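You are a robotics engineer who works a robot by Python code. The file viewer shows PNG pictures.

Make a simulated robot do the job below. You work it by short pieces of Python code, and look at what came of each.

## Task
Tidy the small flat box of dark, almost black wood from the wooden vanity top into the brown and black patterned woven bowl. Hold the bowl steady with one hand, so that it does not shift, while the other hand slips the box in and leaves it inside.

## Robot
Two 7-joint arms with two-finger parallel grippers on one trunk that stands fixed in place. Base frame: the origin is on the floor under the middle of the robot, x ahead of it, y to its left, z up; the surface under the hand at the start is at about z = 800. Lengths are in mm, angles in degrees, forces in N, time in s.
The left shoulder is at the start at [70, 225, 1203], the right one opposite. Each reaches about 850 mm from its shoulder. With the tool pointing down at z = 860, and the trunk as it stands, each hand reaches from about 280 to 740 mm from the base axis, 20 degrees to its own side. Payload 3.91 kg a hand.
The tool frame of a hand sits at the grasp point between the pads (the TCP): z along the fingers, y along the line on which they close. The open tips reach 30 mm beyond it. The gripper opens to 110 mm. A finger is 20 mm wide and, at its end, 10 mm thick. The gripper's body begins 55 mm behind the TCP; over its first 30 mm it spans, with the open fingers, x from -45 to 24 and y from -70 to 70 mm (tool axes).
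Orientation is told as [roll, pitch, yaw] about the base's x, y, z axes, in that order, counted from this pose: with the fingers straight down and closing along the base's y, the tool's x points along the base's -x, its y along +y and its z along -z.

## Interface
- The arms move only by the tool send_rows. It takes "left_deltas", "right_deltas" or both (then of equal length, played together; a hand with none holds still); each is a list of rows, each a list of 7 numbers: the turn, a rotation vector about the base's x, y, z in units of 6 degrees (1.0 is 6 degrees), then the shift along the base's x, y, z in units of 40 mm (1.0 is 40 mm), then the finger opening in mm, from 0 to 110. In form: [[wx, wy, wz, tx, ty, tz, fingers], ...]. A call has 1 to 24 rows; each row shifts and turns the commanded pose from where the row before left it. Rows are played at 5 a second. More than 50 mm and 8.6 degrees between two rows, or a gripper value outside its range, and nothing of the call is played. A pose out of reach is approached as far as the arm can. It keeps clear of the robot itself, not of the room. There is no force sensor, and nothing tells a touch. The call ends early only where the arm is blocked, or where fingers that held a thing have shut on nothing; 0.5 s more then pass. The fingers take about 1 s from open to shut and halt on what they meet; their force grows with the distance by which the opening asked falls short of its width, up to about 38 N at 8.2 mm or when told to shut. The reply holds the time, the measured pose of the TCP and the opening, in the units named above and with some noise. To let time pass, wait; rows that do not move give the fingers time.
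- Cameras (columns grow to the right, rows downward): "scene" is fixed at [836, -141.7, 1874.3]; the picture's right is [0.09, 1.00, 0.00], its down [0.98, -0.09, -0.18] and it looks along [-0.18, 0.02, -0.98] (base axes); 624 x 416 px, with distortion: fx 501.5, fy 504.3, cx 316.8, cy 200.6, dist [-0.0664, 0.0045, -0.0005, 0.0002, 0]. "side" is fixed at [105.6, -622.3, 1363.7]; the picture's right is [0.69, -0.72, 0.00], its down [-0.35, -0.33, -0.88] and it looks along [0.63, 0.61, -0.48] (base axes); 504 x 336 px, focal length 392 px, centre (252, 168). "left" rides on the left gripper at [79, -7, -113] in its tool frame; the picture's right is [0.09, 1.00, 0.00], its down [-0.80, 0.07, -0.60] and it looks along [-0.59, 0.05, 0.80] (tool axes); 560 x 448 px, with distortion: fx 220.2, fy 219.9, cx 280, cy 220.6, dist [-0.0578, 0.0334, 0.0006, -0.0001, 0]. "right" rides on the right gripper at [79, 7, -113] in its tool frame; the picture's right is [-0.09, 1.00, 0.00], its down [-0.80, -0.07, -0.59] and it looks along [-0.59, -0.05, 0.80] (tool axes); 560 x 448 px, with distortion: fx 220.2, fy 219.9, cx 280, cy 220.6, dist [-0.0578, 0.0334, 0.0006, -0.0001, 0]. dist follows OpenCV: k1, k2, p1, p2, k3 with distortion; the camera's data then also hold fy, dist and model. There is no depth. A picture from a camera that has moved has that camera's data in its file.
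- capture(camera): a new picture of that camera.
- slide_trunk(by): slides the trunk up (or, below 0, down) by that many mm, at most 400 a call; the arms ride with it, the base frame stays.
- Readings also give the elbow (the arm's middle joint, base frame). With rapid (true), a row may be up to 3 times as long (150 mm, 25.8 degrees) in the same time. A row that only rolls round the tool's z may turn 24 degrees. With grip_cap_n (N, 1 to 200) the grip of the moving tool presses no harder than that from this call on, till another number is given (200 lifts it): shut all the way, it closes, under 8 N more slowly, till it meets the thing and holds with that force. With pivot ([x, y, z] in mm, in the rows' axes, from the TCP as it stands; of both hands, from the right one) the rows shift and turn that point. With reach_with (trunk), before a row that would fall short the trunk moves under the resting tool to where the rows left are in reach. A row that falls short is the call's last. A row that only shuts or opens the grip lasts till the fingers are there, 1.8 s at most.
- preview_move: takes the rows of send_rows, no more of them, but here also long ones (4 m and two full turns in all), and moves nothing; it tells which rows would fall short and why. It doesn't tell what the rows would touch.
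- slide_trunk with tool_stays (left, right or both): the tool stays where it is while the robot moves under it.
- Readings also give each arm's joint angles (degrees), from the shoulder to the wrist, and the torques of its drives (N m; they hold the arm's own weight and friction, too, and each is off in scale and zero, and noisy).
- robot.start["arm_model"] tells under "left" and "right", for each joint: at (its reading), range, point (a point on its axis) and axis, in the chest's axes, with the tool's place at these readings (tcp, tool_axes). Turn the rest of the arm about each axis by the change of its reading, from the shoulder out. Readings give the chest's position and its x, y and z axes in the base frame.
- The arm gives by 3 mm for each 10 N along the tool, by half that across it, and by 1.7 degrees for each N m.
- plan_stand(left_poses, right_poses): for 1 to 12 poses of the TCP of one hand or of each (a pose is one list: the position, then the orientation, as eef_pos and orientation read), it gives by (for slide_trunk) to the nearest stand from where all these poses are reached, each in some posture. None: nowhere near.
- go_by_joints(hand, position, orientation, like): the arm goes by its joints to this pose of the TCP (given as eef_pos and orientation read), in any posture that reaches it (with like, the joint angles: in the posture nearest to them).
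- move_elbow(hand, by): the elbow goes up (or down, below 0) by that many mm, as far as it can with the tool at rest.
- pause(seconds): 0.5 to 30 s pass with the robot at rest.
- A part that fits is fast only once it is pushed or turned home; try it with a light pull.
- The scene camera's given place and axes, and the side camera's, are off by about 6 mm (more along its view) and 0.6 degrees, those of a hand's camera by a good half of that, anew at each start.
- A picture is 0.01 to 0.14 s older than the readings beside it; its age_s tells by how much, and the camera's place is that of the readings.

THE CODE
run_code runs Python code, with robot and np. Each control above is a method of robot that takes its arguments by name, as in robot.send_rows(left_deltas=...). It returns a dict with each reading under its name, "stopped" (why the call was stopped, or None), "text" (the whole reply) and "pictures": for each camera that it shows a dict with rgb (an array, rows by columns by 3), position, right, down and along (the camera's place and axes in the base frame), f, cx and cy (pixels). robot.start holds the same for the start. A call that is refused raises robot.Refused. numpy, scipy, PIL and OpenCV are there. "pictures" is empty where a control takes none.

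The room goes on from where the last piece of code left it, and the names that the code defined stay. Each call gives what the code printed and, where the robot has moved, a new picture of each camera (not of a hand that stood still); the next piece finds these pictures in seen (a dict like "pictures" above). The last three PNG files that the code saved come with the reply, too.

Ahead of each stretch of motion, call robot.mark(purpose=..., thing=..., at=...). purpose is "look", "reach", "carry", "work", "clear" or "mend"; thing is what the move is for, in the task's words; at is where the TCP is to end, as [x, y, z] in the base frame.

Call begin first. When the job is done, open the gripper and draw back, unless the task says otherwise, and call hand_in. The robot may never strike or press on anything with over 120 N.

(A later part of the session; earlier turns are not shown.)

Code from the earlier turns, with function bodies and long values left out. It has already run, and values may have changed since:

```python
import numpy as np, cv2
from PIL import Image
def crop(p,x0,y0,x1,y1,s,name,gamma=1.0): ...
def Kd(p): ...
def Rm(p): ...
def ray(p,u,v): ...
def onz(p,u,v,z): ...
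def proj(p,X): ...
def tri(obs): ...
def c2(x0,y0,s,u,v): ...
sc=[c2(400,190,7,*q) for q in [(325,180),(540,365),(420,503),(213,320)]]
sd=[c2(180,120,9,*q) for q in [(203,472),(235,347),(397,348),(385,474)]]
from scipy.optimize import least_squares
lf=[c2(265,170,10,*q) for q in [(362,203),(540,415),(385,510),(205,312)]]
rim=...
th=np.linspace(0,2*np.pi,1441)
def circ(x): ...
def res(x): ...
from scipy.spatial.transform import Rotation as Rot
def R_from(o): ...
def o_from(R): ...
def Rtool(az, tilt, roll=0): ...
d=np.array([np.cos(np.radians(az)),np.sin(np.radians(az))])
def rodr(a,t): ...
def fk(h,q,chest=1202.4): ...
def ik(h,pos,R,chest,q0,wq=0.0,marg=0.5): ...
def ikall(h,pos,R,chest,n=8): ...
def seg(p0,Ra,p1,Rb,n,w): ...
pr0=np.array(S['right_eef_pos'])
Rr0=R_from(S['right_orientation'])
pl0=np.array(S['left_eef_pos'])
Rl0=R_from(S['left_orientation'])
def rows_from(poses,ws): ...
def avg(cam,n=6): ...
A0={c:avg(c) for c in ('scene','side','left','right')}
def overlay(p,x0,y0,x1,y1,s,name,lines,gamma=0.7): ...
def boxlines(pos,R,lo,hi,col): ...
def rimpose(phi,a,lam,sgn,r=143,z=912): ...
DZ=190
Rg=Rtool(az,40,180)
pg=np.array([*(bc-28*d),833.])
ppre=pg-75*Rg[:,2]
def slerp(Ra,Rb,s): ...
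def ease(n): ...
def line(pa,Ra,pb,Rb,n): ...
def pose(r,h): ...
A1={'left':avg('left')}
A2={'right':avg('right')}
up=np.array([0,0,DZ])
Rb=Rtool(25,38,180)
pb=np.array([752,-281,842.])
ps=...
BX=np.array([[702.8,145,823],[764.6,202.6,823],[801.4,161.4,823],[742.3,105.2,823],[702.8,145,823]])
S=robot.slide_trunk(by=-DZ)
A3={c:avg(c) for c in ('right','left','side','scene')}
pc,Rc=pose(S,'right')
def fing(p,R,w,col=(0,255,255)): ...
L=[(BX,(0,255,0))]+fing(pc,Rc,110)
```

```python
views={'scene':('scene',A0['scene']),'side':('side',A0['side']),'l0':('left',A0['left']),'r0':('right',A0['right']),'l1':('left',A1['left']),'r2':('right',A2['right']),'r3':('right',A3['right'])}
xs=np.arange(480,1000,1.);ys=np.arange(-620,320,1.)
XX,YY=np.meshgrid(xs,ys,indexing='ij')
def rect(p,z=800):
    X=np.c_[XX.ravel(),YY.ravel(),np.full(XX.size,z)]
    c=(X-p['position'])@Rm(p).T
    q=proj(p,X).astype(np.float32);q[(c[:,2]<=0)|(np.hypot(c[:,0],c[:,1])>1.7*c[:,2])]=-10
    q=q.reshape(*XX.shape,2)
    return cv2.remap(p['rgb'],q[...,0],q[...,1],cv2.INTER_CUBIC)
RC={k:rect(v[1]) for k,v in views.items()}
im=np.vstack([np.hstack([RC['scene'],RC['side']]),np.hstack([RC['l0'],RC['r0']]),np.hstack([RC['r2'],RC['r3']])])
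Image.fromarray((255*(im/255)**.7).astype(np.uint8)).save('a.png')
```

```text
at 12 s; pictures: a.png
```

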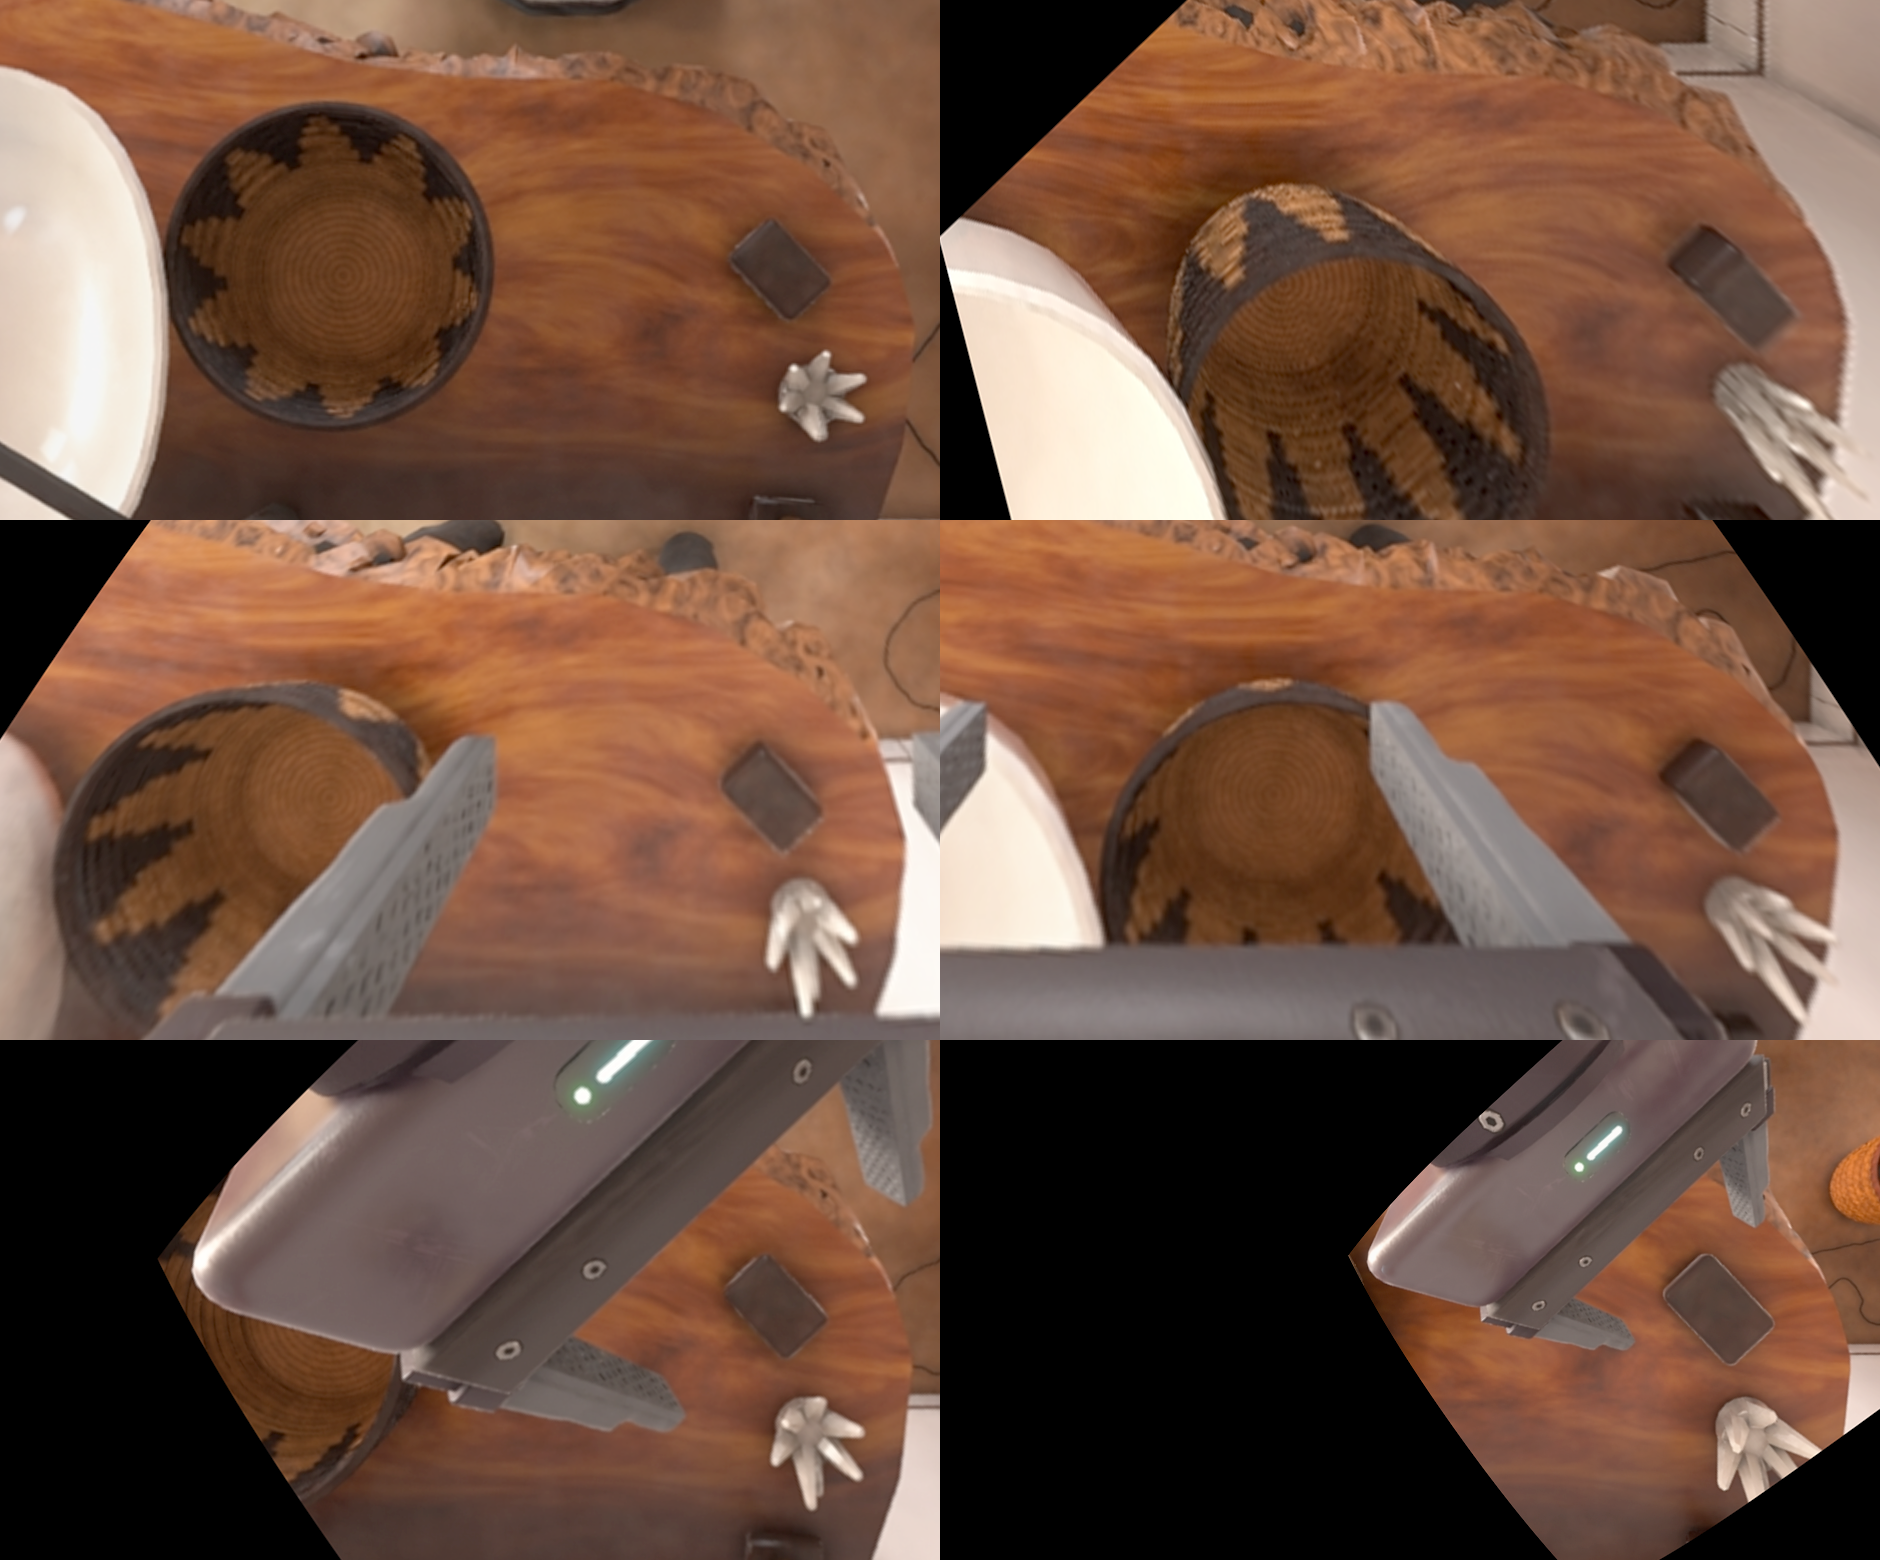

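```python
def bp(im):
    g=np.log(im.astype(np.float32)[...,:2].mean(2)+8); return cv2.GaussianBlur(g,(0,0),2)-cv2.GaussianBlur(g,(0,0),9)
def woodmask(im):
    f=im.astype(float);return ((f[...,0]>1.45*f[...,2])&(f[...,0]>55)).astype(np.uint8)
G={k:bp(v) for k,v in RC.items()};WM={k:woodmask(v) for k,v in RC.items()}
poly=np.array([[100,50],[330,72],[620,88],[760,160],[860,240],[900,340],[895,450],[100,450]])
pm=np.zeros(XX.shape,np.uint8);cv2.fillPoly(pm,[poly],1);cv2.circle(pm,(331,266),170,0,-1);cv2.circle(pm,(780,270),62,0,-1);cv2.circle(pm,(815,395),55,0,-1)
H=22;SR=18;M=[]
for i in range(H+SR,XX.shape[0]-H-SR,22):
  for j in range(H+SR,XX.shape[1]-H-SR,22):
    if not pm[i-H:i+H,j-H:j+H].all(): continue
    t=G['scene'][i-H:i+H+1,j-H:j+H+1];ob=[]
    for k in views:
        if k=='scene' or not WM[k][i-H-8:i+H+8,j-H-10:j+H+6].all(): continue
        m=cv2.matchTemplate(G[k][i-H-SR:i+H+SR+1,j-H-SR:j+H+SR+1],t,cv2.TM_CCOEFF_NORMED)
        a,b=np.unravel_index(m.argmax(),m.shape)
        if m[a,b]<0.85 or min(a,b)==0 or max(a,b)==2*SR: continue
        da=.5*(m[a-1,b]-m[a+1,b])/(m[a-1,b]-2*m[a,b]+m[a+1,b]);db=.5*(m[a,b-1]-m[a,b+1])/(m[a,b-1]-2*m[a,b]+m[a,b+1])
        ob.append((k,proj(views[k][1],[xs[i]+a+da-SR,ys[j]+b+db-SR,800])[0]))
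    if ob: M.append((proj(A0['scene'],[xs[i],ys[j],800])[0],ob))
from collections import Counter
print(len(M),Counter(k for m in M for k,_ in m[1]))
cams=['scene','side','left','right']
def corr(p,x):
    q=dict(p);R=Rm(p);q['position']=p['position']+R.T@x[:3]
    R2=Rot.from_rotvec(x[3:6],degrees=True).as_matrix()@R;q['right'],q['down'],q['along']=R2;return q
def rays(p,uv):
    K,dd=Kd(p);n=cv2.undistortPointsIter(np.array(uv,float)[:,None],K,dd,None,None,(3,100,1e-9))[:,0];return np.c_[n,np.ones(len(n))]
DATA={k:(rays(A0['scene'],[m[0] for m in M for kk,u in m[1] if kk==k]),np.array([u for m in M for kk,u in m[1] if kk==k])) for k in views if any(kk==k for m in M for kk,u in m[1])}
# finger points: (cam, view, 3D point, pixel offset seen from the overlay)
FP=[('side',A0['side'],pr0+Rr0@[0,60,0],(0,-0.5)),('side',A0['side'],pr0+Rr0@[0,-60,0],(0.7,-0.8)),
('scene',A0['scene'],pr0+Rr0@[0,60,25],(3.3,3.0)),('scene',A0['scene'],pr0+Rr0@[0,-60,25],(2.8,3.3)),
('scene',A0['scene'],pl0+Rl0@[0,60,25],(2.6,3.0)),('scene',A3['scene'],pc+Rc@[0,60,25],(2.3,2.2)),('scene',A3['scene'],pc+Rc@[0,-60,25],(2.0,2.2)),
('right',A3['right'],pc+Rc@[-10,55,30],(-2.2,-1.5)),('right',A3['right'],pc+Rc@[-10,-55,30],(-3.5,-1.5)),('side',A3['side'],pc+Rc@[0,60,25],(0.5,0))]
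def resid(x):
    o=[];C={c:x[6*i:6*i+6] for i,c in enumerate(cams)};z=x[24]
    s=corr(A0['scene'],C['scene'])
    for k,(n,u) in DATA.items():
        r=n@Rm(s);X=s['position']+r*((z-s['position'][2])/r[:,2:3])
        o.append(((proj(corr(views[k][1],C[views[k][0]]),X)-u)/1.2).ravel())
    for c,p,X,off in FP: o.append((proj(corr(p,C[c]),X)[0]-proj(p,X)[0]-off)/0.9)
    for c in cams:
        sg=(4,.4) if c in('scene','side') else (2.2,.22)
        o.append(C[c][:3]/sg[0]);o.append(C[c][3:]/sg[1])
    return np.concatenate(o)
f=least_squares(resid,np.r_[np.zeros(24),800],loss='soft_l1')
CC={c:f.x[6*i:6*i+6] for i,c in enumerate(cams)}
with np.printoptions(precision=2): print(CC,f.x[24],np.sqrt(np.linalg.inv(f.jac.T@f.jac)[24,24]),np.std(f.fun),f.fun[-44:-24])
cs,csd,cr3,cl0=corr(A0['scene'],CC['scene']),corr(A0['side'],CC['side']),corr(A3['right'],CC['right']),corr(A0['left'],CC['left'])
for a,b,c in zip(sc,sd,lf): print(tri([(cs,*a),(csd,*b),(cl0,*c)]))
B=np.array([onz(cr3,*c2(150,70,4,*q),821) for q in [(364,150),(604,126),(632,492),(386,514)]]);print(B,B.mean(0),np.degrees(np.arctan2(*(B[0]+B[1]-B[2]-B[3])[[1,0]])))
print('centre',tri([(cs,*c2(140,160,5,553,495)),(csd,*c2(265,145,6,462,535)),(cl0,*c2(30,130,6,688,378)),(corr(A0['right'],CC['right']),*c2(230,140,6,508,408))]))
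```

```text
141 Counter({'l0': 135, 'l1': 104, 'side': 89, 'r0': 71, 'r3': 33, 'r2': 11})
{'scene': array([ 0.93, -2.55,  0.09, -0.13,  0.4 , -0.  ]), 'side': array([ 0.05, -0.74, -1.11,  0.21,  0.08, -0.04]), 'left': array([ 0.11, -3.48,  2.42,  0.16, -0.09, -0.08]), 'right': array([ 2.15,  1.1 ,  0.88, -0.07, -0.21, -0.02])} 798.3372513024301 1.2767957041031661 0.25334827848931385 [ 0.5  -0.39 -0.41 -0.06 -0.25  0.01  0.62 -0.24  0.56 -0.44  0.98  0.3   1.42  0.2  -1.26  0.18 -0.53  0.32  0.08 -1.29]
(array([696.7, 138.6, 824.2]), [array([-0.3,  0.2]), array([-0.1, -0.1]), array([ 0.2, -0.1])])
(array([758.3, 196.6, 823.8]), [array([-0.2,  0.3]), array([-0.2, -0.1]), array([-0., -0.])])
(array([795.4, 157.3, 822.9]), [array([ 0.8, -0. ]), array([-0.1,  0.1]), array([-0.6,  0. ])])
(array([736. , 100.5, 821.5]), [array([-0. ,  0.4]), array([-0.7,  0.2]), array([-0.4,  0.3])])
[[757.8 201.8 821. ]
 [798.8 158.5 821. ]
 [732.   96.3 821. ]
 [691.3 138.5 821. ]] [745.  148.8 821. ] 43.27357901363324
centre (array([ 749.9, -282.6,  806.4]), [array([0.2, 0. ]), array([-0.2,  0.3]), array([-0.2,  0.1]), array([0. , 0.2])])
at 12 s; pictures: none, as the robot has not moved
```

```python
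bc=np.array([745.5,148.6]);pg=np.array([*(bc-20*d),832.5])
pc,Rc=pose(S,'right')
rows=rows_from(line(pc,Rc,pg,Rg,6),[84]*6)
pv=robot.preview_move(right_deltas=rows);print(pv['text'],pg)
if 'every row' in pv['text']:
    robot.mark(purpose='reach',thing='small flat box of dark wood',at=pg.tolist())
    S=robot.send_rows(right_deltas=rows);print(S['text'])
```

```text
every row is in reach [730.9 134.9 832.5]
time_s: 14.4
left_eef_pos: [548.9, 274.3, 1027.7]
left_orientation: [-10.5, -21.1, 12.2]
left_width: 44.3
left_joint angles: [152.9, 44.5, -130.9, 94.1, -72.8, 30.6, 146.1]
left_joint torques: [12.22, -4.54, 7.48, -6.32, 0.33, -0.1, 0.02]
left_elbow: [183.0, 424.3, 1207.7]
right_eef_pos: [731.7, 135.6, 830.7]
right_orientation: [0.1, 39.8, -136.8]
right_width: 84.1
right_joint angles: [98.8, -13.7, -115.7, 30.2, -39.7, 21.0, -70.7]
right_joint torques: [21.34, 2.24, 2.86, -2.46, 1.11, -0.17, 0.06]
right_elbow: [355.4, -136.3, 1047.9]
right joints allow a turn about the tool's z of: [90.0, -130.0]
trunk travel left (down, up): [-508.0, 432.0]
chest position: [5.0, 0.9, 1012.4]
chest axes: [[1.0, 0.0, -0.0047], [0.0, 1.0, -0.0018], [0.0047, 0.0018, 1.0]]
at 14 s; pictures: scene, right, side
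```

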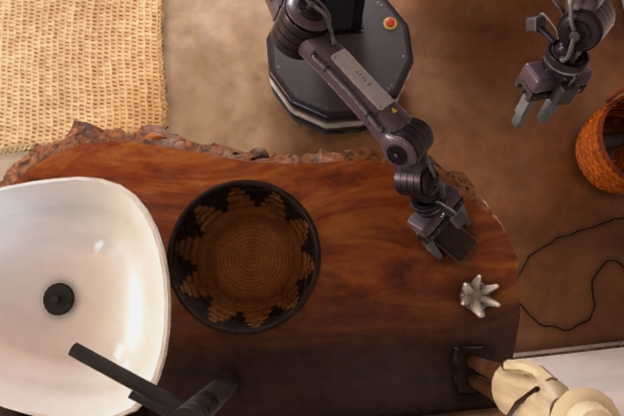

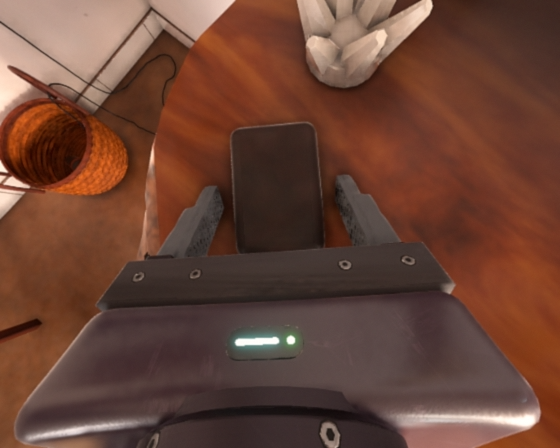

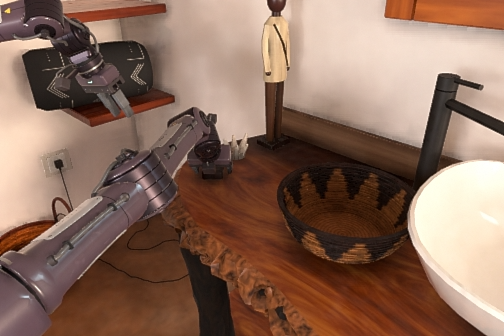

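```python
S=robot.send_rows(right_deltas=[[0,0,0,0,0,0,0]],grip_cap_n=25);print(S['text'])
```

```text
time_s: 15.8
left_eef_pos: [548.9, 274.4, 1027.7]
left_orientation: [-10.5, -21.1, 12.2]
left_width: 44.3
left_joint angles: [152.9, 44.5, -130.9, 94.1, -72.8, 30.6, 146.1]
left_joint torques: [12.41, -5.09, 7.27, -6.18, 0.45, -0.05, -0.01]
left_elbow: [183.0, 424.3, 1207.7]
right_eef_pos: [730.7, 135.5, 830.3]
right_orientation: [0.1, 40.0, -136.8]
right_width: 59.8
right_joint angles: [98.8, -13.0, -115.3, 31.2, -39.4, 20.2, -70.8]
right_joint torques: [21.2, 1.27, 2.95, -3.05, 1.18, -0.28, -0.07]
right_elbow: [353.9, -139.3, 1050.5]
right joints allow a turn about the tool's z of: [90.0, -130.0]
trunk travel left (down, up): [-508.0, 432.0]
chest position: [5.0, 0.9, 1012.4]
chest axes: [[1.0, 0.0, -0.0047], [0.0, 1.0, -0.0018], [0.0047, 0.0018, 1.0]]
at 16 s; pictures: scene, right, side
```

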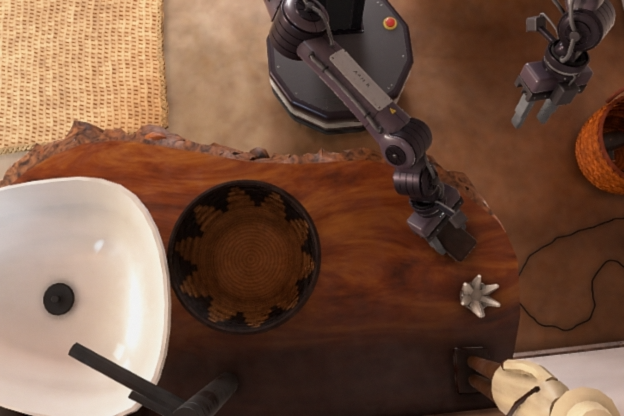

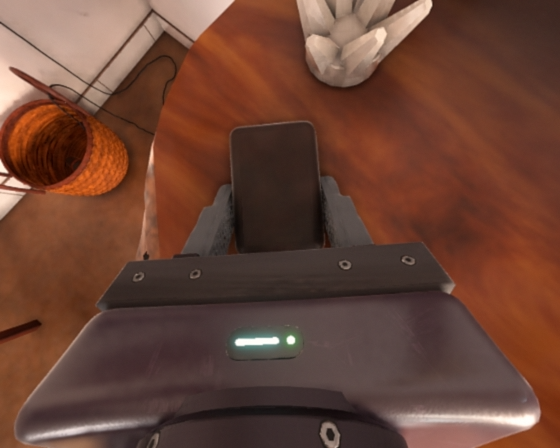

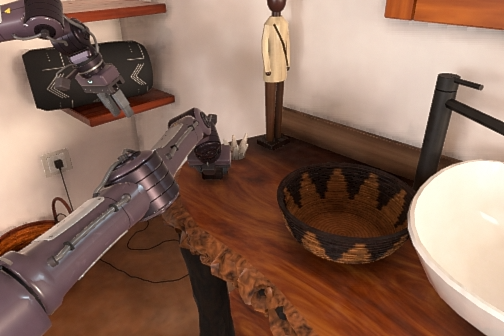

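```python
A4={'right':avg('right')};pgrip,Rgrip=pose(S,'right')
CV={'scene':cs,'side':csd,'left':cl0,'l1':corr(A1['left'],CC['left'])}
def rimc(x,t=th,dr=0,dz=0):
    r=x[3]+x[4]*np.cos(2*t)+x[5]*np.sin(2*t)+x[6]*np.cos(3*t)+x[7]*np.sin(3*t)+dr
    z=x[2]+x[8]*np.cos(t)+x[9]*np.sin(t)+x[10]*np.cos(2*t)+x[11]*np.sin(2*t)+dz
    return np.c_[x[0]+r*np.cos(t),x[1]+r*np.sin(t),z]
def sdist(p,X,uv):
    # signed distance (mm) of a pixel's ray outside the projected curve
    q=proj(p,X);i=np.argmin(np.linalg.norm(q[:-1]-uv,axis=1));t=q[i+1]-q[i];n=np.array([t[1],-t[0]])/np.linalg.norm(t)
    if n@(q[i]-q.mean(0))<0:n=-n
    e=n@(np.array(uv)-q[i]);sc_=np.linalg.norm(ray(p,*(q[i]+n))-ray(p,*q[i]))*np.linalg.norm(X[i]-p['position'])
    return e*sc_
inner={'side':[c2(265,145,6,*q) for q in [(140,385),(200,455),(300,508),(450,548),(600,560),(750,540)]],'left':[c2(30,130,6,*q) for q in [(400,160),(520,182),(640,230),(760,312),(835,380)]]}
def res2(x):
    X=rimc(x);o=[]
    for k,pts in rim.items(): o+=[sdist(CV[k],X,a)-x[12] for a in pts]
    for k,pts in inner.items(): o+=[sdist(CV[k],X,a)+x[12] for a in pts]
    return np.r_[o,x[4:12]/3,(x[12]-4.5)/1]
f=least_squares(res2,np.r_[750,-282,912,144,np.zeros(8),4.5]);RX=f.x;print(RX,f.fun)
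print(rimc(RX,np.radians([90,100,110,120,180,205])))
L=[(rimc(RX),(0,255,0))]
overlay(cs,150,165,340,345,5,'a.png',L);overlay(CV['l1'],0,0,140,150,6,'b.png',L);overlay(csd,265,145,435,280,6,'c.png',L)
```

```text
[ 750.5 -281.4  907.5  143.9    0.4    0.9   -0.1    0.8    1.     0.4   -0.2   -0.9    4.7] [ 0.6  1.7 -0.3  0.7  0.3 -0.2 -1.4  2.  -1.  -1.  -3.  -2.1 -0.2  0.2 -1.3 -0.2  1.2  2.   1.8  1.3  1.2  0.2  2.7  1.2 -1.  -4.8 -2.1  1.6  1.3  0.3  0.2
  0.6  0.  -0.8 -0.8 -1.   0.9  0.1  0.3 -0.   0.3  0.3  0.1 -0.1 -0.3  0.2]
[[ 750.5 -138.8  908.1]
 [ 725.8 -141.1  908.2]
 [ 701.8 -147.5  908.3]
 [ 679.1 -157.7  908.2]
 [ 606.1 -281.4  906.2]
 [ 620.  -342.3  905.5]]
at 16 s; pictures: a.png, b.png, c.png
```

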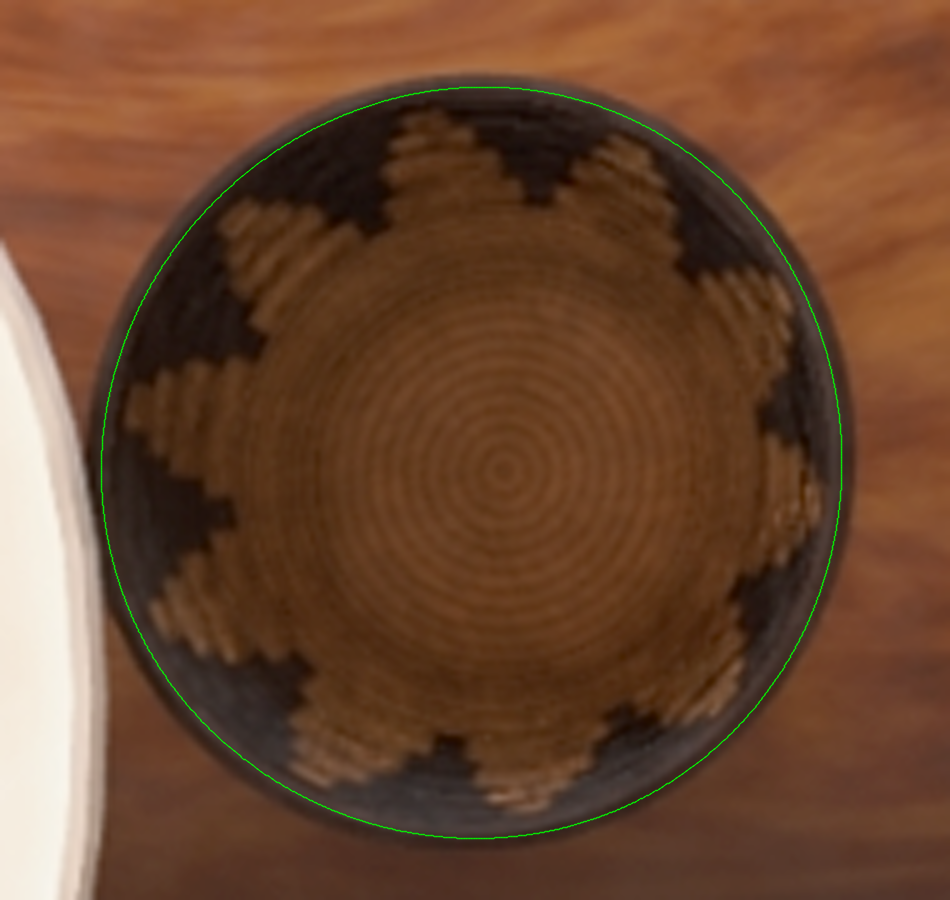

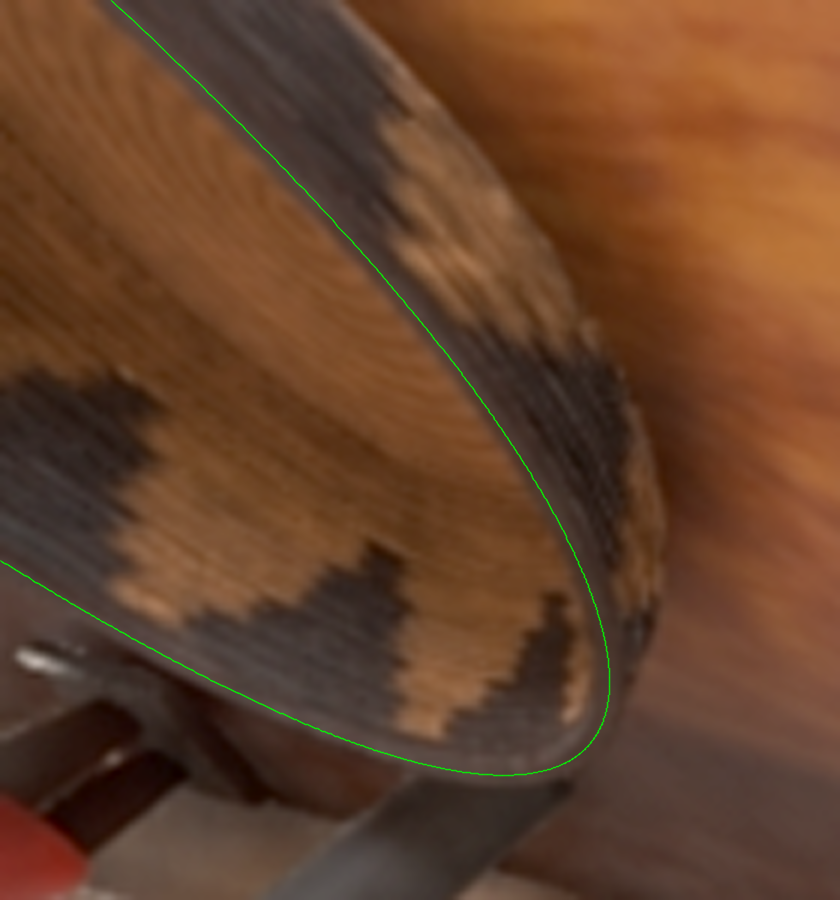

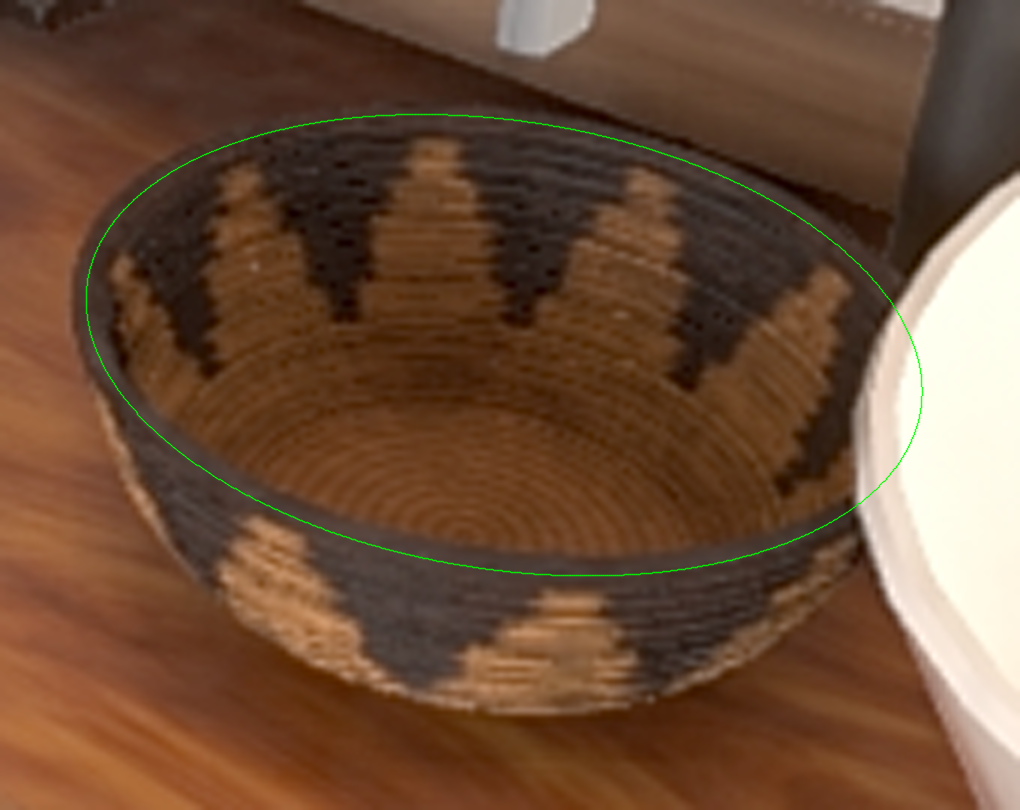

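```python
BC=RX[:2].copy()
sil2=[c2(265,145,6,*q) for q in [(73,300),(76,335),(86,370),(98,400),(112,435),(130,470),(150,510),(172,545),(220,600)]]
zs=np.arange(820,915,10)
print(zs,np.min([[np.hypot(*(onz(csd,*q,z)[:2]-BC)) for z in zs] for q in sil2],0))
def bez(ps,s):
    ps=[np.array(p,float) for p in ps]
    while len(ps)>1: ps=[a+(b-a)*s for a,b in zip(ps[:-1],ps[1:])]
    return ps[0]
Rb=Rtool(22,39,180);db=np.array([np.cos(np.radians(22)),np.sin(np.radians(22))])
pb=np.array([*(np.array([750,-284])-8*db),838.5]);pwait=np.array([*(pb[:2]-55*db),1000.])
pc,Rc=pose(S,'right');pl,Rl=pose(S,'left')
N=22
Rp=[(bez([pc,pc+[-45,-42,150],[665,-40,1015],pwait],s),slerp(Rc,Rb,s**1.5)) for s in ease(17)];Rp+= [Rp[-1]]*(N-17)
rr=rows_from(Rp,[0]*N);print(np.linalg.norm(np.array(rr)[:,3:6],axis=1)*40)
for phi in (95,100,105):
  for a,lam in ((18,42),(18,47),(20,42),(20,47),(22,42)):
    pr,Rrim=rimpose(phi,a,lam,1,r=142.6,z=908)
    ppl=pr-62*Rrim[:,2]
    Lp=[(pl,Rl)]*7+line(pl,Rl,ppl,Rrim,15)+[(pr+4*Rrim[:,2],Rrim)]*2
    r=robot.preview_move(left_deltas=rows_from(Lp,[44]*24),right_deltas=rows_from(Rp+[Rp[-1],(pb,Rb)],[0]*24))
    print(phi,a,lam,pr,r['text'][:200])
```

```text
[820 830 840 850 860 870 880 890 900 910] [110.3 117.7 123.2 128.  131.9 136.5 140.2 143.8 147.1 148. ]
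[13.  18.  21.9 24.7 26.9 28.8 30.9 33.2 35.9 38.6 40.8 42.  41.9 40.1 36.1 30.  21.6  0.   0.   0.   0.   0. ]
95 18 42 [ 728.  -139.2  911. ] left hand would fall short: row 23 (row 23: the arm would meet the robot's body; short by 4.0 mm and 0.0 degrees; the last pose is in reach with the trunk moved by 150.0 mm; with reach_with the robot 
95 18 47 [ 727.1 -139.6  910.1] every row is in reach
95 20 42 [ 728.  -139.1  911. ] every row is in reach
95 20 47 [ 727.1 -139.5  910.1] every row is in reach
95 22 42 [ 728.  -139.   910.9] every row is in reach
100 18 42 [ 715.7 -141.8  911. ] left hand would fall short: row 23 (row 23: the arm would meet the robot's body; short by 7.0 mm and 0.0 degrees; the last pose is in reach with the trunk moved by 100.0 mm; with reach_with the robot 
100 18 47 [ 714.8 -142.2  910.1] every row is in reach
100 20 42 [ 715.7 -141.6  911. ] every row is in reach
100 20 47 [ 714.8 -142.1  910.1] every row is in reach
100 22 42 [ 715.7 -141.5  910.9] every row is in reach
105 18 42 [ 703.7 -145.3  911. ] left hand would fall short: row 23 (row 23: the arm would meet the robot's body; short by 30.0 mm and 0.0 degrees; the last pose is in reach with the trunk moved by 100.0 mm; with reach_with the robot
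105 18 47 [ 702.8 -145.8  910.1] every row is in reach
105 20 42 [ 703.6 -145.2  911. ] every row is in reach
105 20 47 [ 702.8 -145.8  910.1] every row is in reach
105 22 42 [ 703.6 -145.1  910.9] every row is in reach
at 16 s; pictures: scene, side
```

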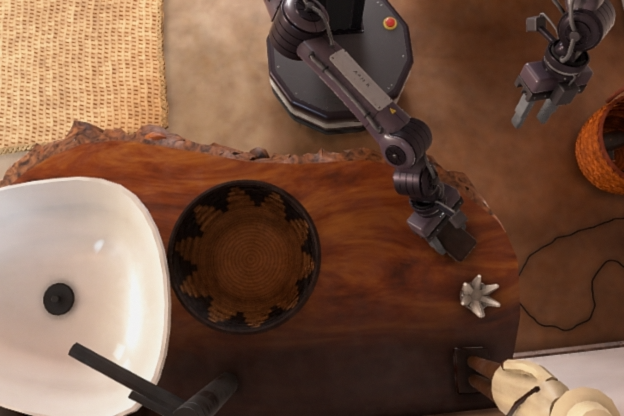

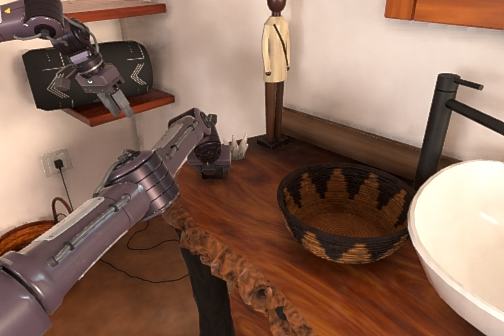

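```python
PHI,AA,LAM=101,19,47
pr,Rrim=rimpose(PHI,AA,LAM,1,r=142.6,z=908);ppl=pr-60*Rrim[:,2]
Lp=[(pl,Rl)]*7+[(bez([pl,(pl+ppl)/2+[0,0,20],ppl],s),slerp(Rl,Rrim,s)) for s in ease(15)]
lr=rows_from(Lp,[44]*22);rr=rows_from(Rp,[0]*22)
pv=robot.preview_move(left_deltas=lr,right_deltas=rr);print(pv['text'],ppl,pwait)
if 'every row' in pv['text']:
    robot.mark(purpose='carry',thing="small flat box of dark wood (the left hand goes to the bowl's rim meanwhile)",at=pwait.tolist())
    S=robot.send_rows(left_deltas=lr,right_deltas=rr);print(S['text'])
```

```text
every row is in reach [ 666.8 -138.1  948.8] [ 691.6 -307.6 1000. ]
time_s: 18.2
left_eef_pos: [556.9, 245.8, 1023.8]
left_orientation: [-11.1, -22.4, 13.0]
left_width: 44.3
left_joint angles: [149.2, 43.3, -126.1, 94.8, -72.5, 27.5, 150.3]
left_joint torques: [13.33, -5.03, 7.57, -6.48, 0.5, -0.05, 0.0]
left_elbow: [196.3, 421.5, 1205.9]
right_eef_pos: [681.7, -8.1, 980.0]
right_orientation: [0.0, 39.4, -144.2]
right_width: 41.5
right_joint angles: [118.6, 18.4, -104.7, 70.0, -55.2, 13.8, -64.4]
right_joint torques: [19.58, 0.65, 5.97, -3.18, 1.17, -0.18, -0.08]
right_elbow: [326.2, -300.1, 1151.6]
left joints allow a turn about the tool's z of: [330.0, -20.0]
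right joints allow a turn about the tool's z of: [260.0, -140.0]
trunk travel left (down, up): [-508.0, 432.0]
chest position: [4.8, 0.4, 1012.5]
chest axes: [[1.0, 0.0001, -0.0045], [-0.0001, 1.0, -0.0013], [0.0045, 0.0013, 1.0]]
stopped in row 9 (right hand): the held thing left the tool; the commanded pose is now the measured one
at 18 s; pictures: scene, right, left, side
```

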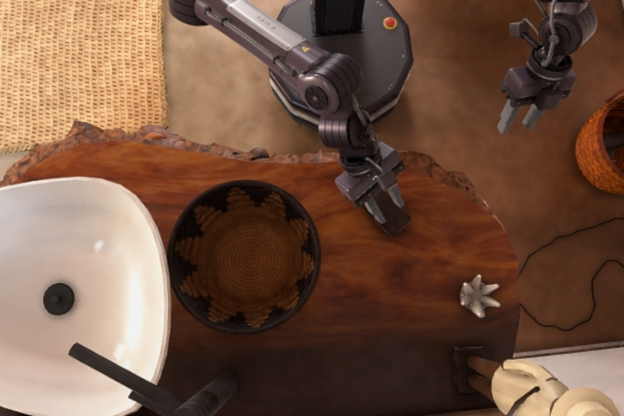

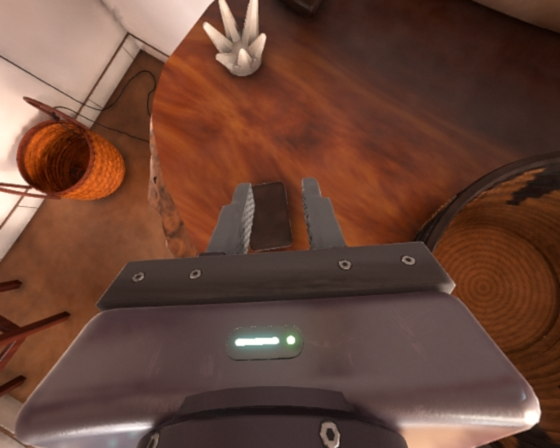

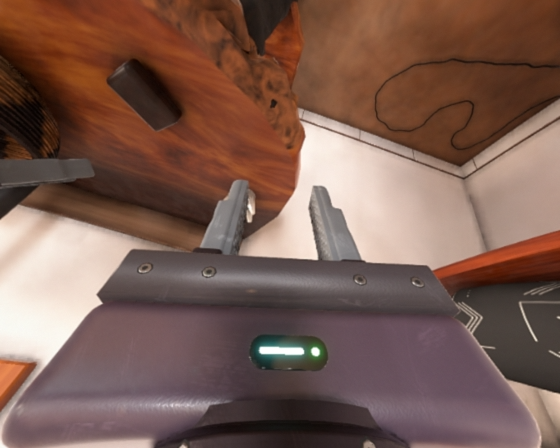

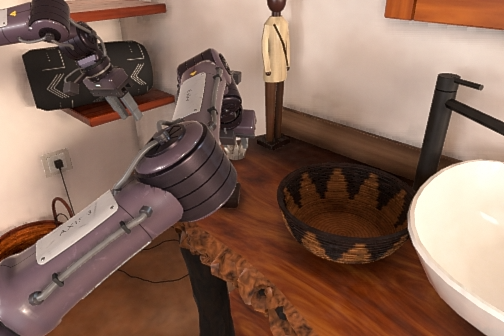

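```python
A5={c:avg(c) for c in ('right','left','side','scene')}
crop(A5['left'],90,40,200,150,9,'a.png',0.55)
crop(A4['right'],170,100,390,270,5,'b.png',0.55)
crop(A5['right'],210,160,350,270,8,'c.png',0.55)
```

```text
at 19 s; pictures: a.png, b.png, c.png
```

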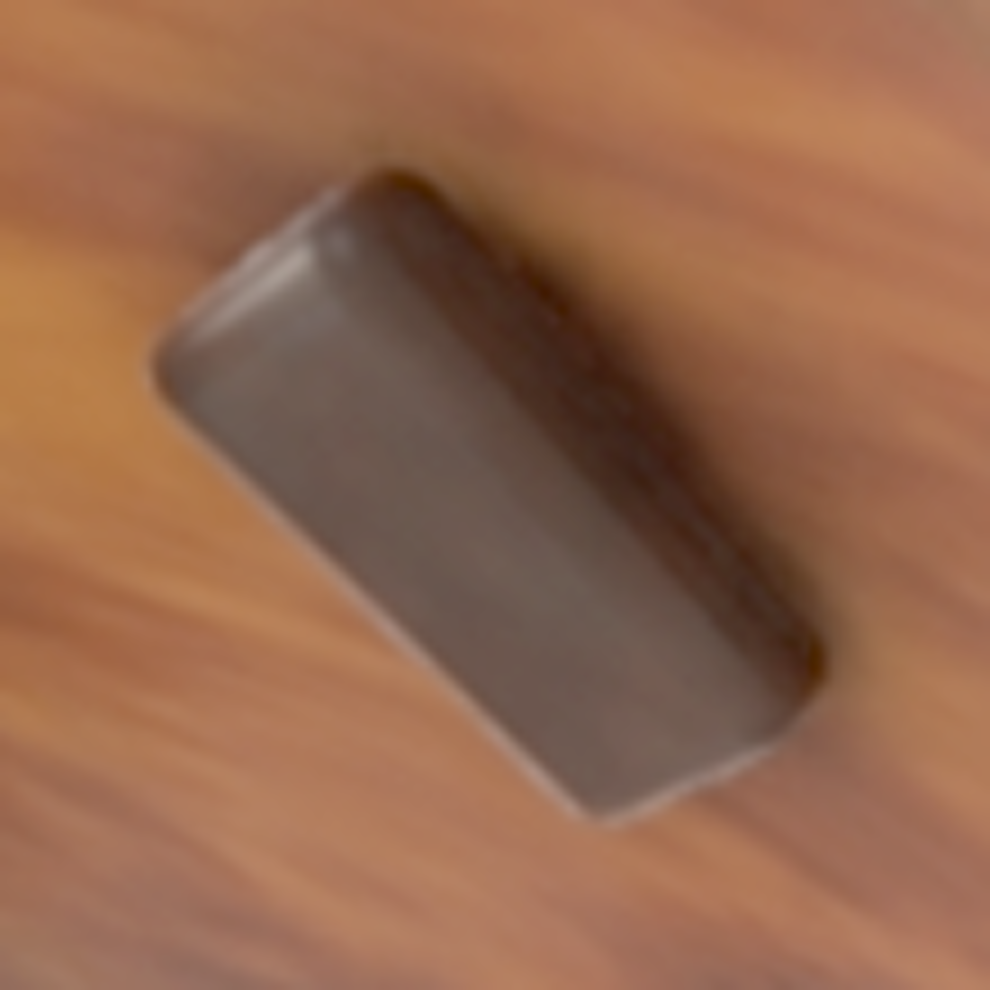

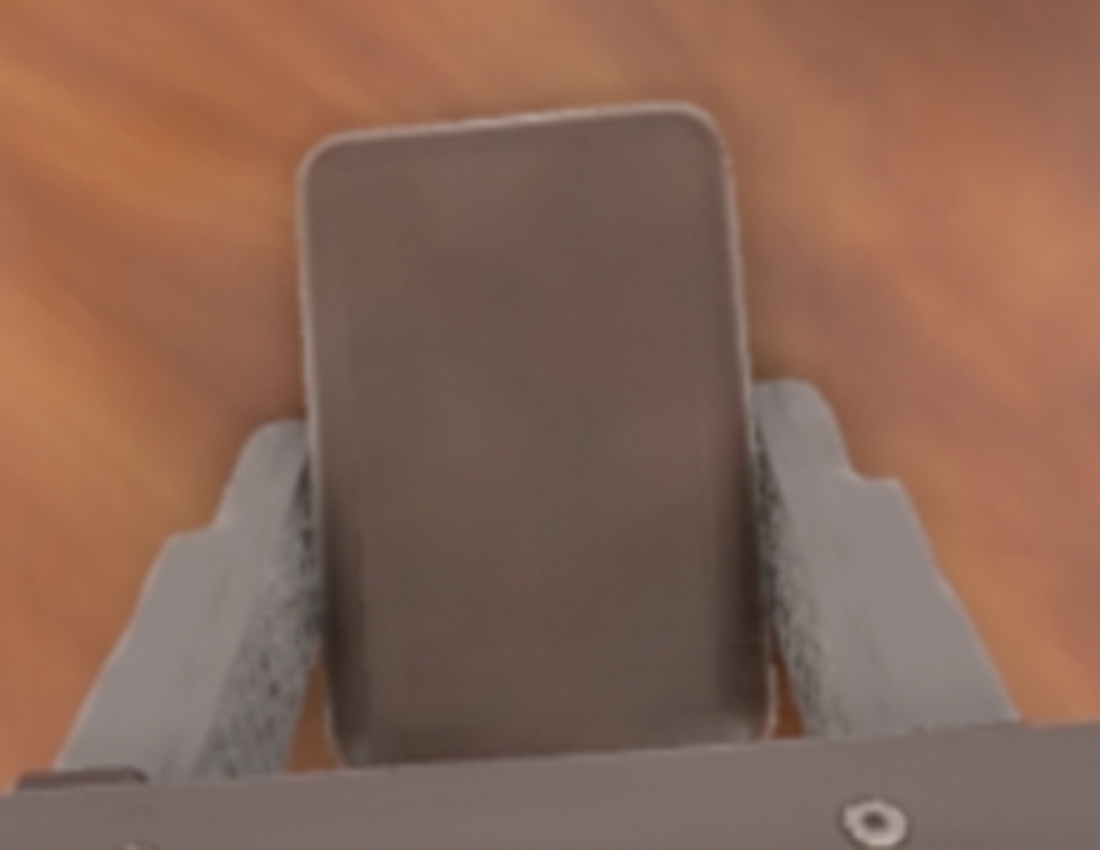

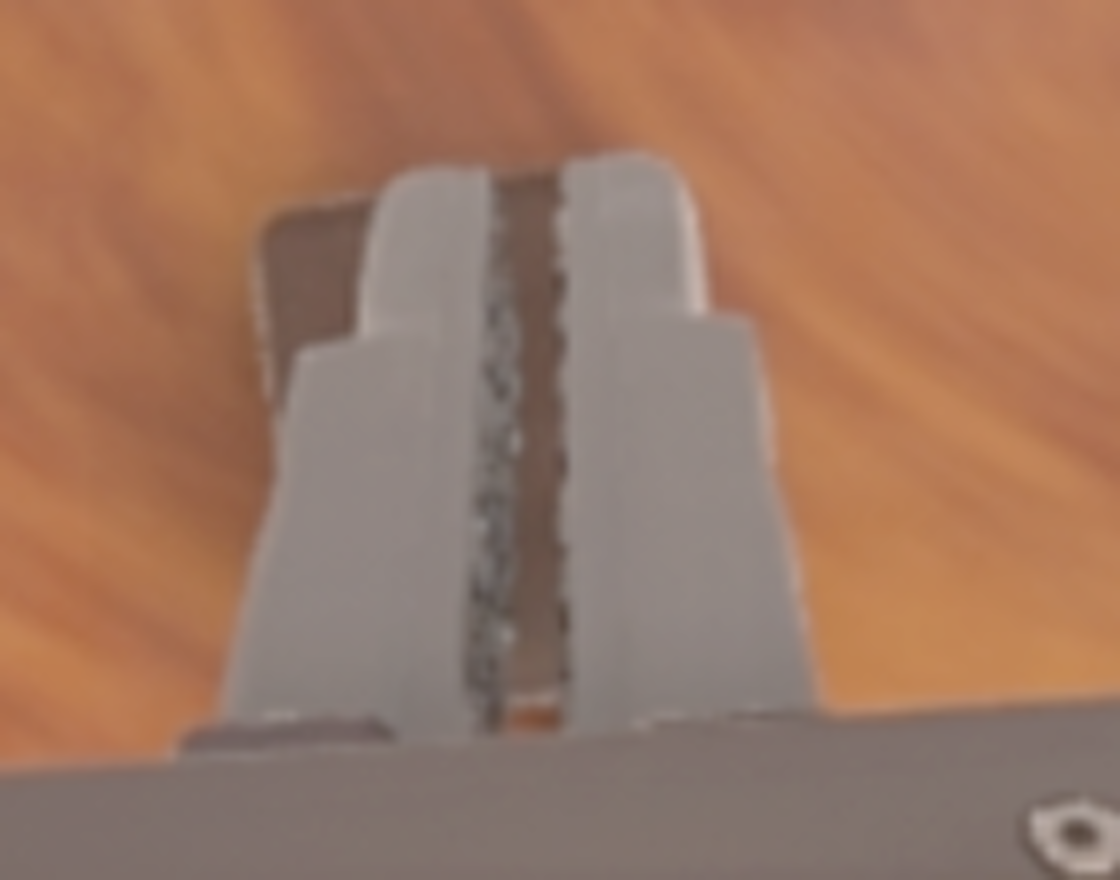

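```python
pr5=corr(S['pictures']['right'],CC['right']) if 'right' in S['pictures'] else corr(seen['right'],CC['right'])
cl5=corr(A5['left'],CC['left']);cs5=corr(A5['scene'],CC['scene']);cr5=corr(A5['right'],CC['right'])
def rbox(c,azi,z,l=91,w=61,r=7):
    pts=[]
    for k,(sx,sy) in enumerate(((1,1),(-1,1),(-1,-1),(1,-1))):
        for t in np.radians(np.linspace(90*k,90*k+90,5)): pts.append([sx*(l/2-r)+r*np.cos(t),sy*(w/2-r)+r*np.sin(t),0])
    pts.append(pts[0]);return np.array(pts)@Rot.from_euler('z',azi,degrees=True).as_matrix().T+[*c,z]
print([onz(cr5,*c2(210,160,8,*q),818) for q in [(255,212),(277,410),(530,172),(530,700)]])
print([onz(pr5,*q,818) for q in [(286,181),(292,245)]])
print([onz(cl5,*c2(90,40,9,*q),821) for q in [(160,375),(595,825),(340,235),(775,735)]])
crop(pr5,210,160,350,270,8,'a.png',0.55);crop(cs5,350,180,430,250,10,'b.png',0.55)
```

```text
[array([694.1,  66.8, 818. ]), array([666.9,  45. , 818. ]), array([724.7,  29.6, 818. ]), array([647.9, -18.2, 818. ])]
[array([731.9,  18.9, 818. ]), array([661.4, -34.2, 818. ])]
[array([667.9, -32.2, 821. ]), array([734.7,  19.9, 821. ]), array([633.4,   8.6, 821. ]), array([698.7,  61.2, 821. ])]
at 19 s; pictures: a.png, b.png
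```

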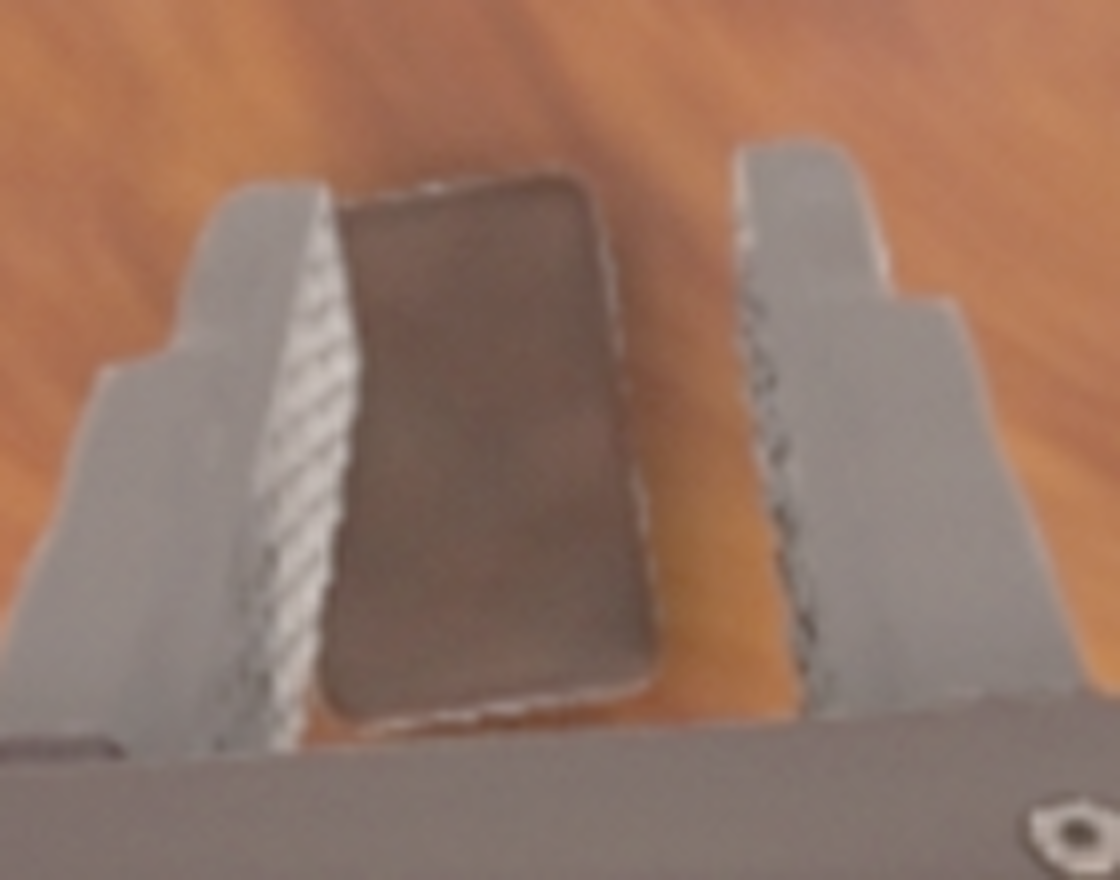

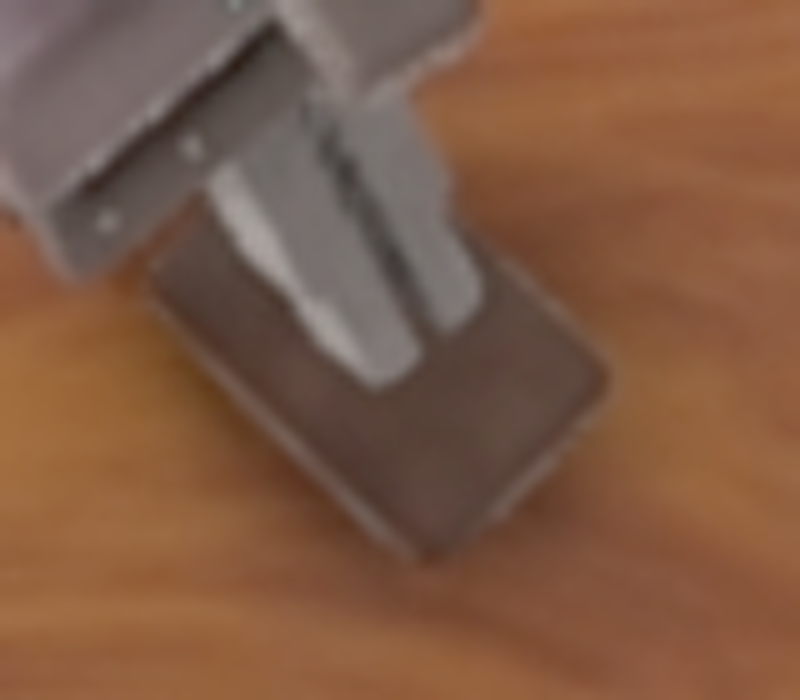

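```python
from scipy.spatial import cKDTree
def cloud(p,R,w,hand):
    cy_=7 if hand=='right' else -7
    bs=[((-10,w/2,-55),(10,w/2+15,30)),((-10,-w/2-15,-55),(10,-w/2,30)),((-24,-61,-102),(24,61,-55)),((-45,-18,-102),(-24,18,-62)),((-38,-38,-230),(38,38,-100)),((62,cy_-18,-145),(105,cy_+18,-100))]
    X=np.vstack([np.stack(np.meshgrid(*[np.linspace(a,b,int((b-a)/5)+2) for a,b in zip(lo,hi)]),-1).reshape(-1,3) for lo,hi in bs])
    return X@R.T+p
bc=np.array([677.9,16.3]);az=37.8;d=np.array([np.cos(np.radians(az)),np.sin(np.radians(az))])
pc,Rc=pose(S,'right');pl,Rl=pose(S,'left')
TL=cKDTree(cloud(pr,Rrim,40,'left'))
for tilt in (8,12,16,20,24):
    Rg=Rtool(az,tilt,180);t=np.radians(tilt);h=30*np.cos(t)+10*np.sin(t)
    pg=np.array([*(bc-21*np.sin(t)*d),800+h])
    Rb=Rtool(22,tilt,180);pb=np.array([*(np.array([752,-287])-21*np.sin(t)*db),807.5+h]);pwait=np.array([*(pb[:2]-50*db),990.])
    ps=[(pc,Rc),(pg-60*Rg[:,2],Rg),(pg,Rg),(pg+[-15,-12,60],Rg),([660,-100,990],slerp(Rg,Rb,.5)),(pwait,Rb),(pb,Rb)]
    r=robot.preview_move(right_deltas=rows_from(ps,[80]*6))
    print(tilt,pg,r['text'][:200],'clear',TL.query(cloud(pb,Rb,80,'right'))[0].min().round(),TL.query(cloud((pb+pwait)/2,Rb,80,'right'))[0].min().round(),TL.query(cloud(pwait,Rb,80,'right'))[0].min().round())
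L=[(rbox(bc,az,z),(0,255,0)) for z in (802,820)]
overlay(cl5,90,40,200,150,8,'a.png',L);overlay(pr5,210,160,350,270,6,'b.png',L)
```

```text
8 [675.6  14.5 831.1] right hand would fall short: row 4, 5, 6 (row 4: joint 3 at its end (1 is at the shoulder); short by 30.0 mm and 2.0 degrees; another posture of the arm reaches the last pose; with reach_with the robo clear 45.0 51.0 55.0
12 [674.5  13.6 831.4] right hand would fall short: row 5, 6 (row 5: joint 3 at its end (1 is at the shoulder); short by 108.0 mm and 4.0 degrees; another posture of the arm reaches the last pose; with reach_with the robot  clear 46.0 51.0 55.0
16 [673.3  12.8 831.6] right hand would fall short: row 5, 6 (row 5: joint 3 at its end (1 is at the shoulder); short by 31.0 mm and 1.0 degrees; another posture of the arm reaches the last pose; with reach_with the robot l clear 49.0 51.0 55.0
20 [672.2  11.9 831.6] every row is in reach clear 50.0 51.0 55.0
24 [671.2  11.1 831.5] every row is in reach clear 50.0 51.0 55.0
at 19 s; pictures: scene, right, side, a.png, b.png
```

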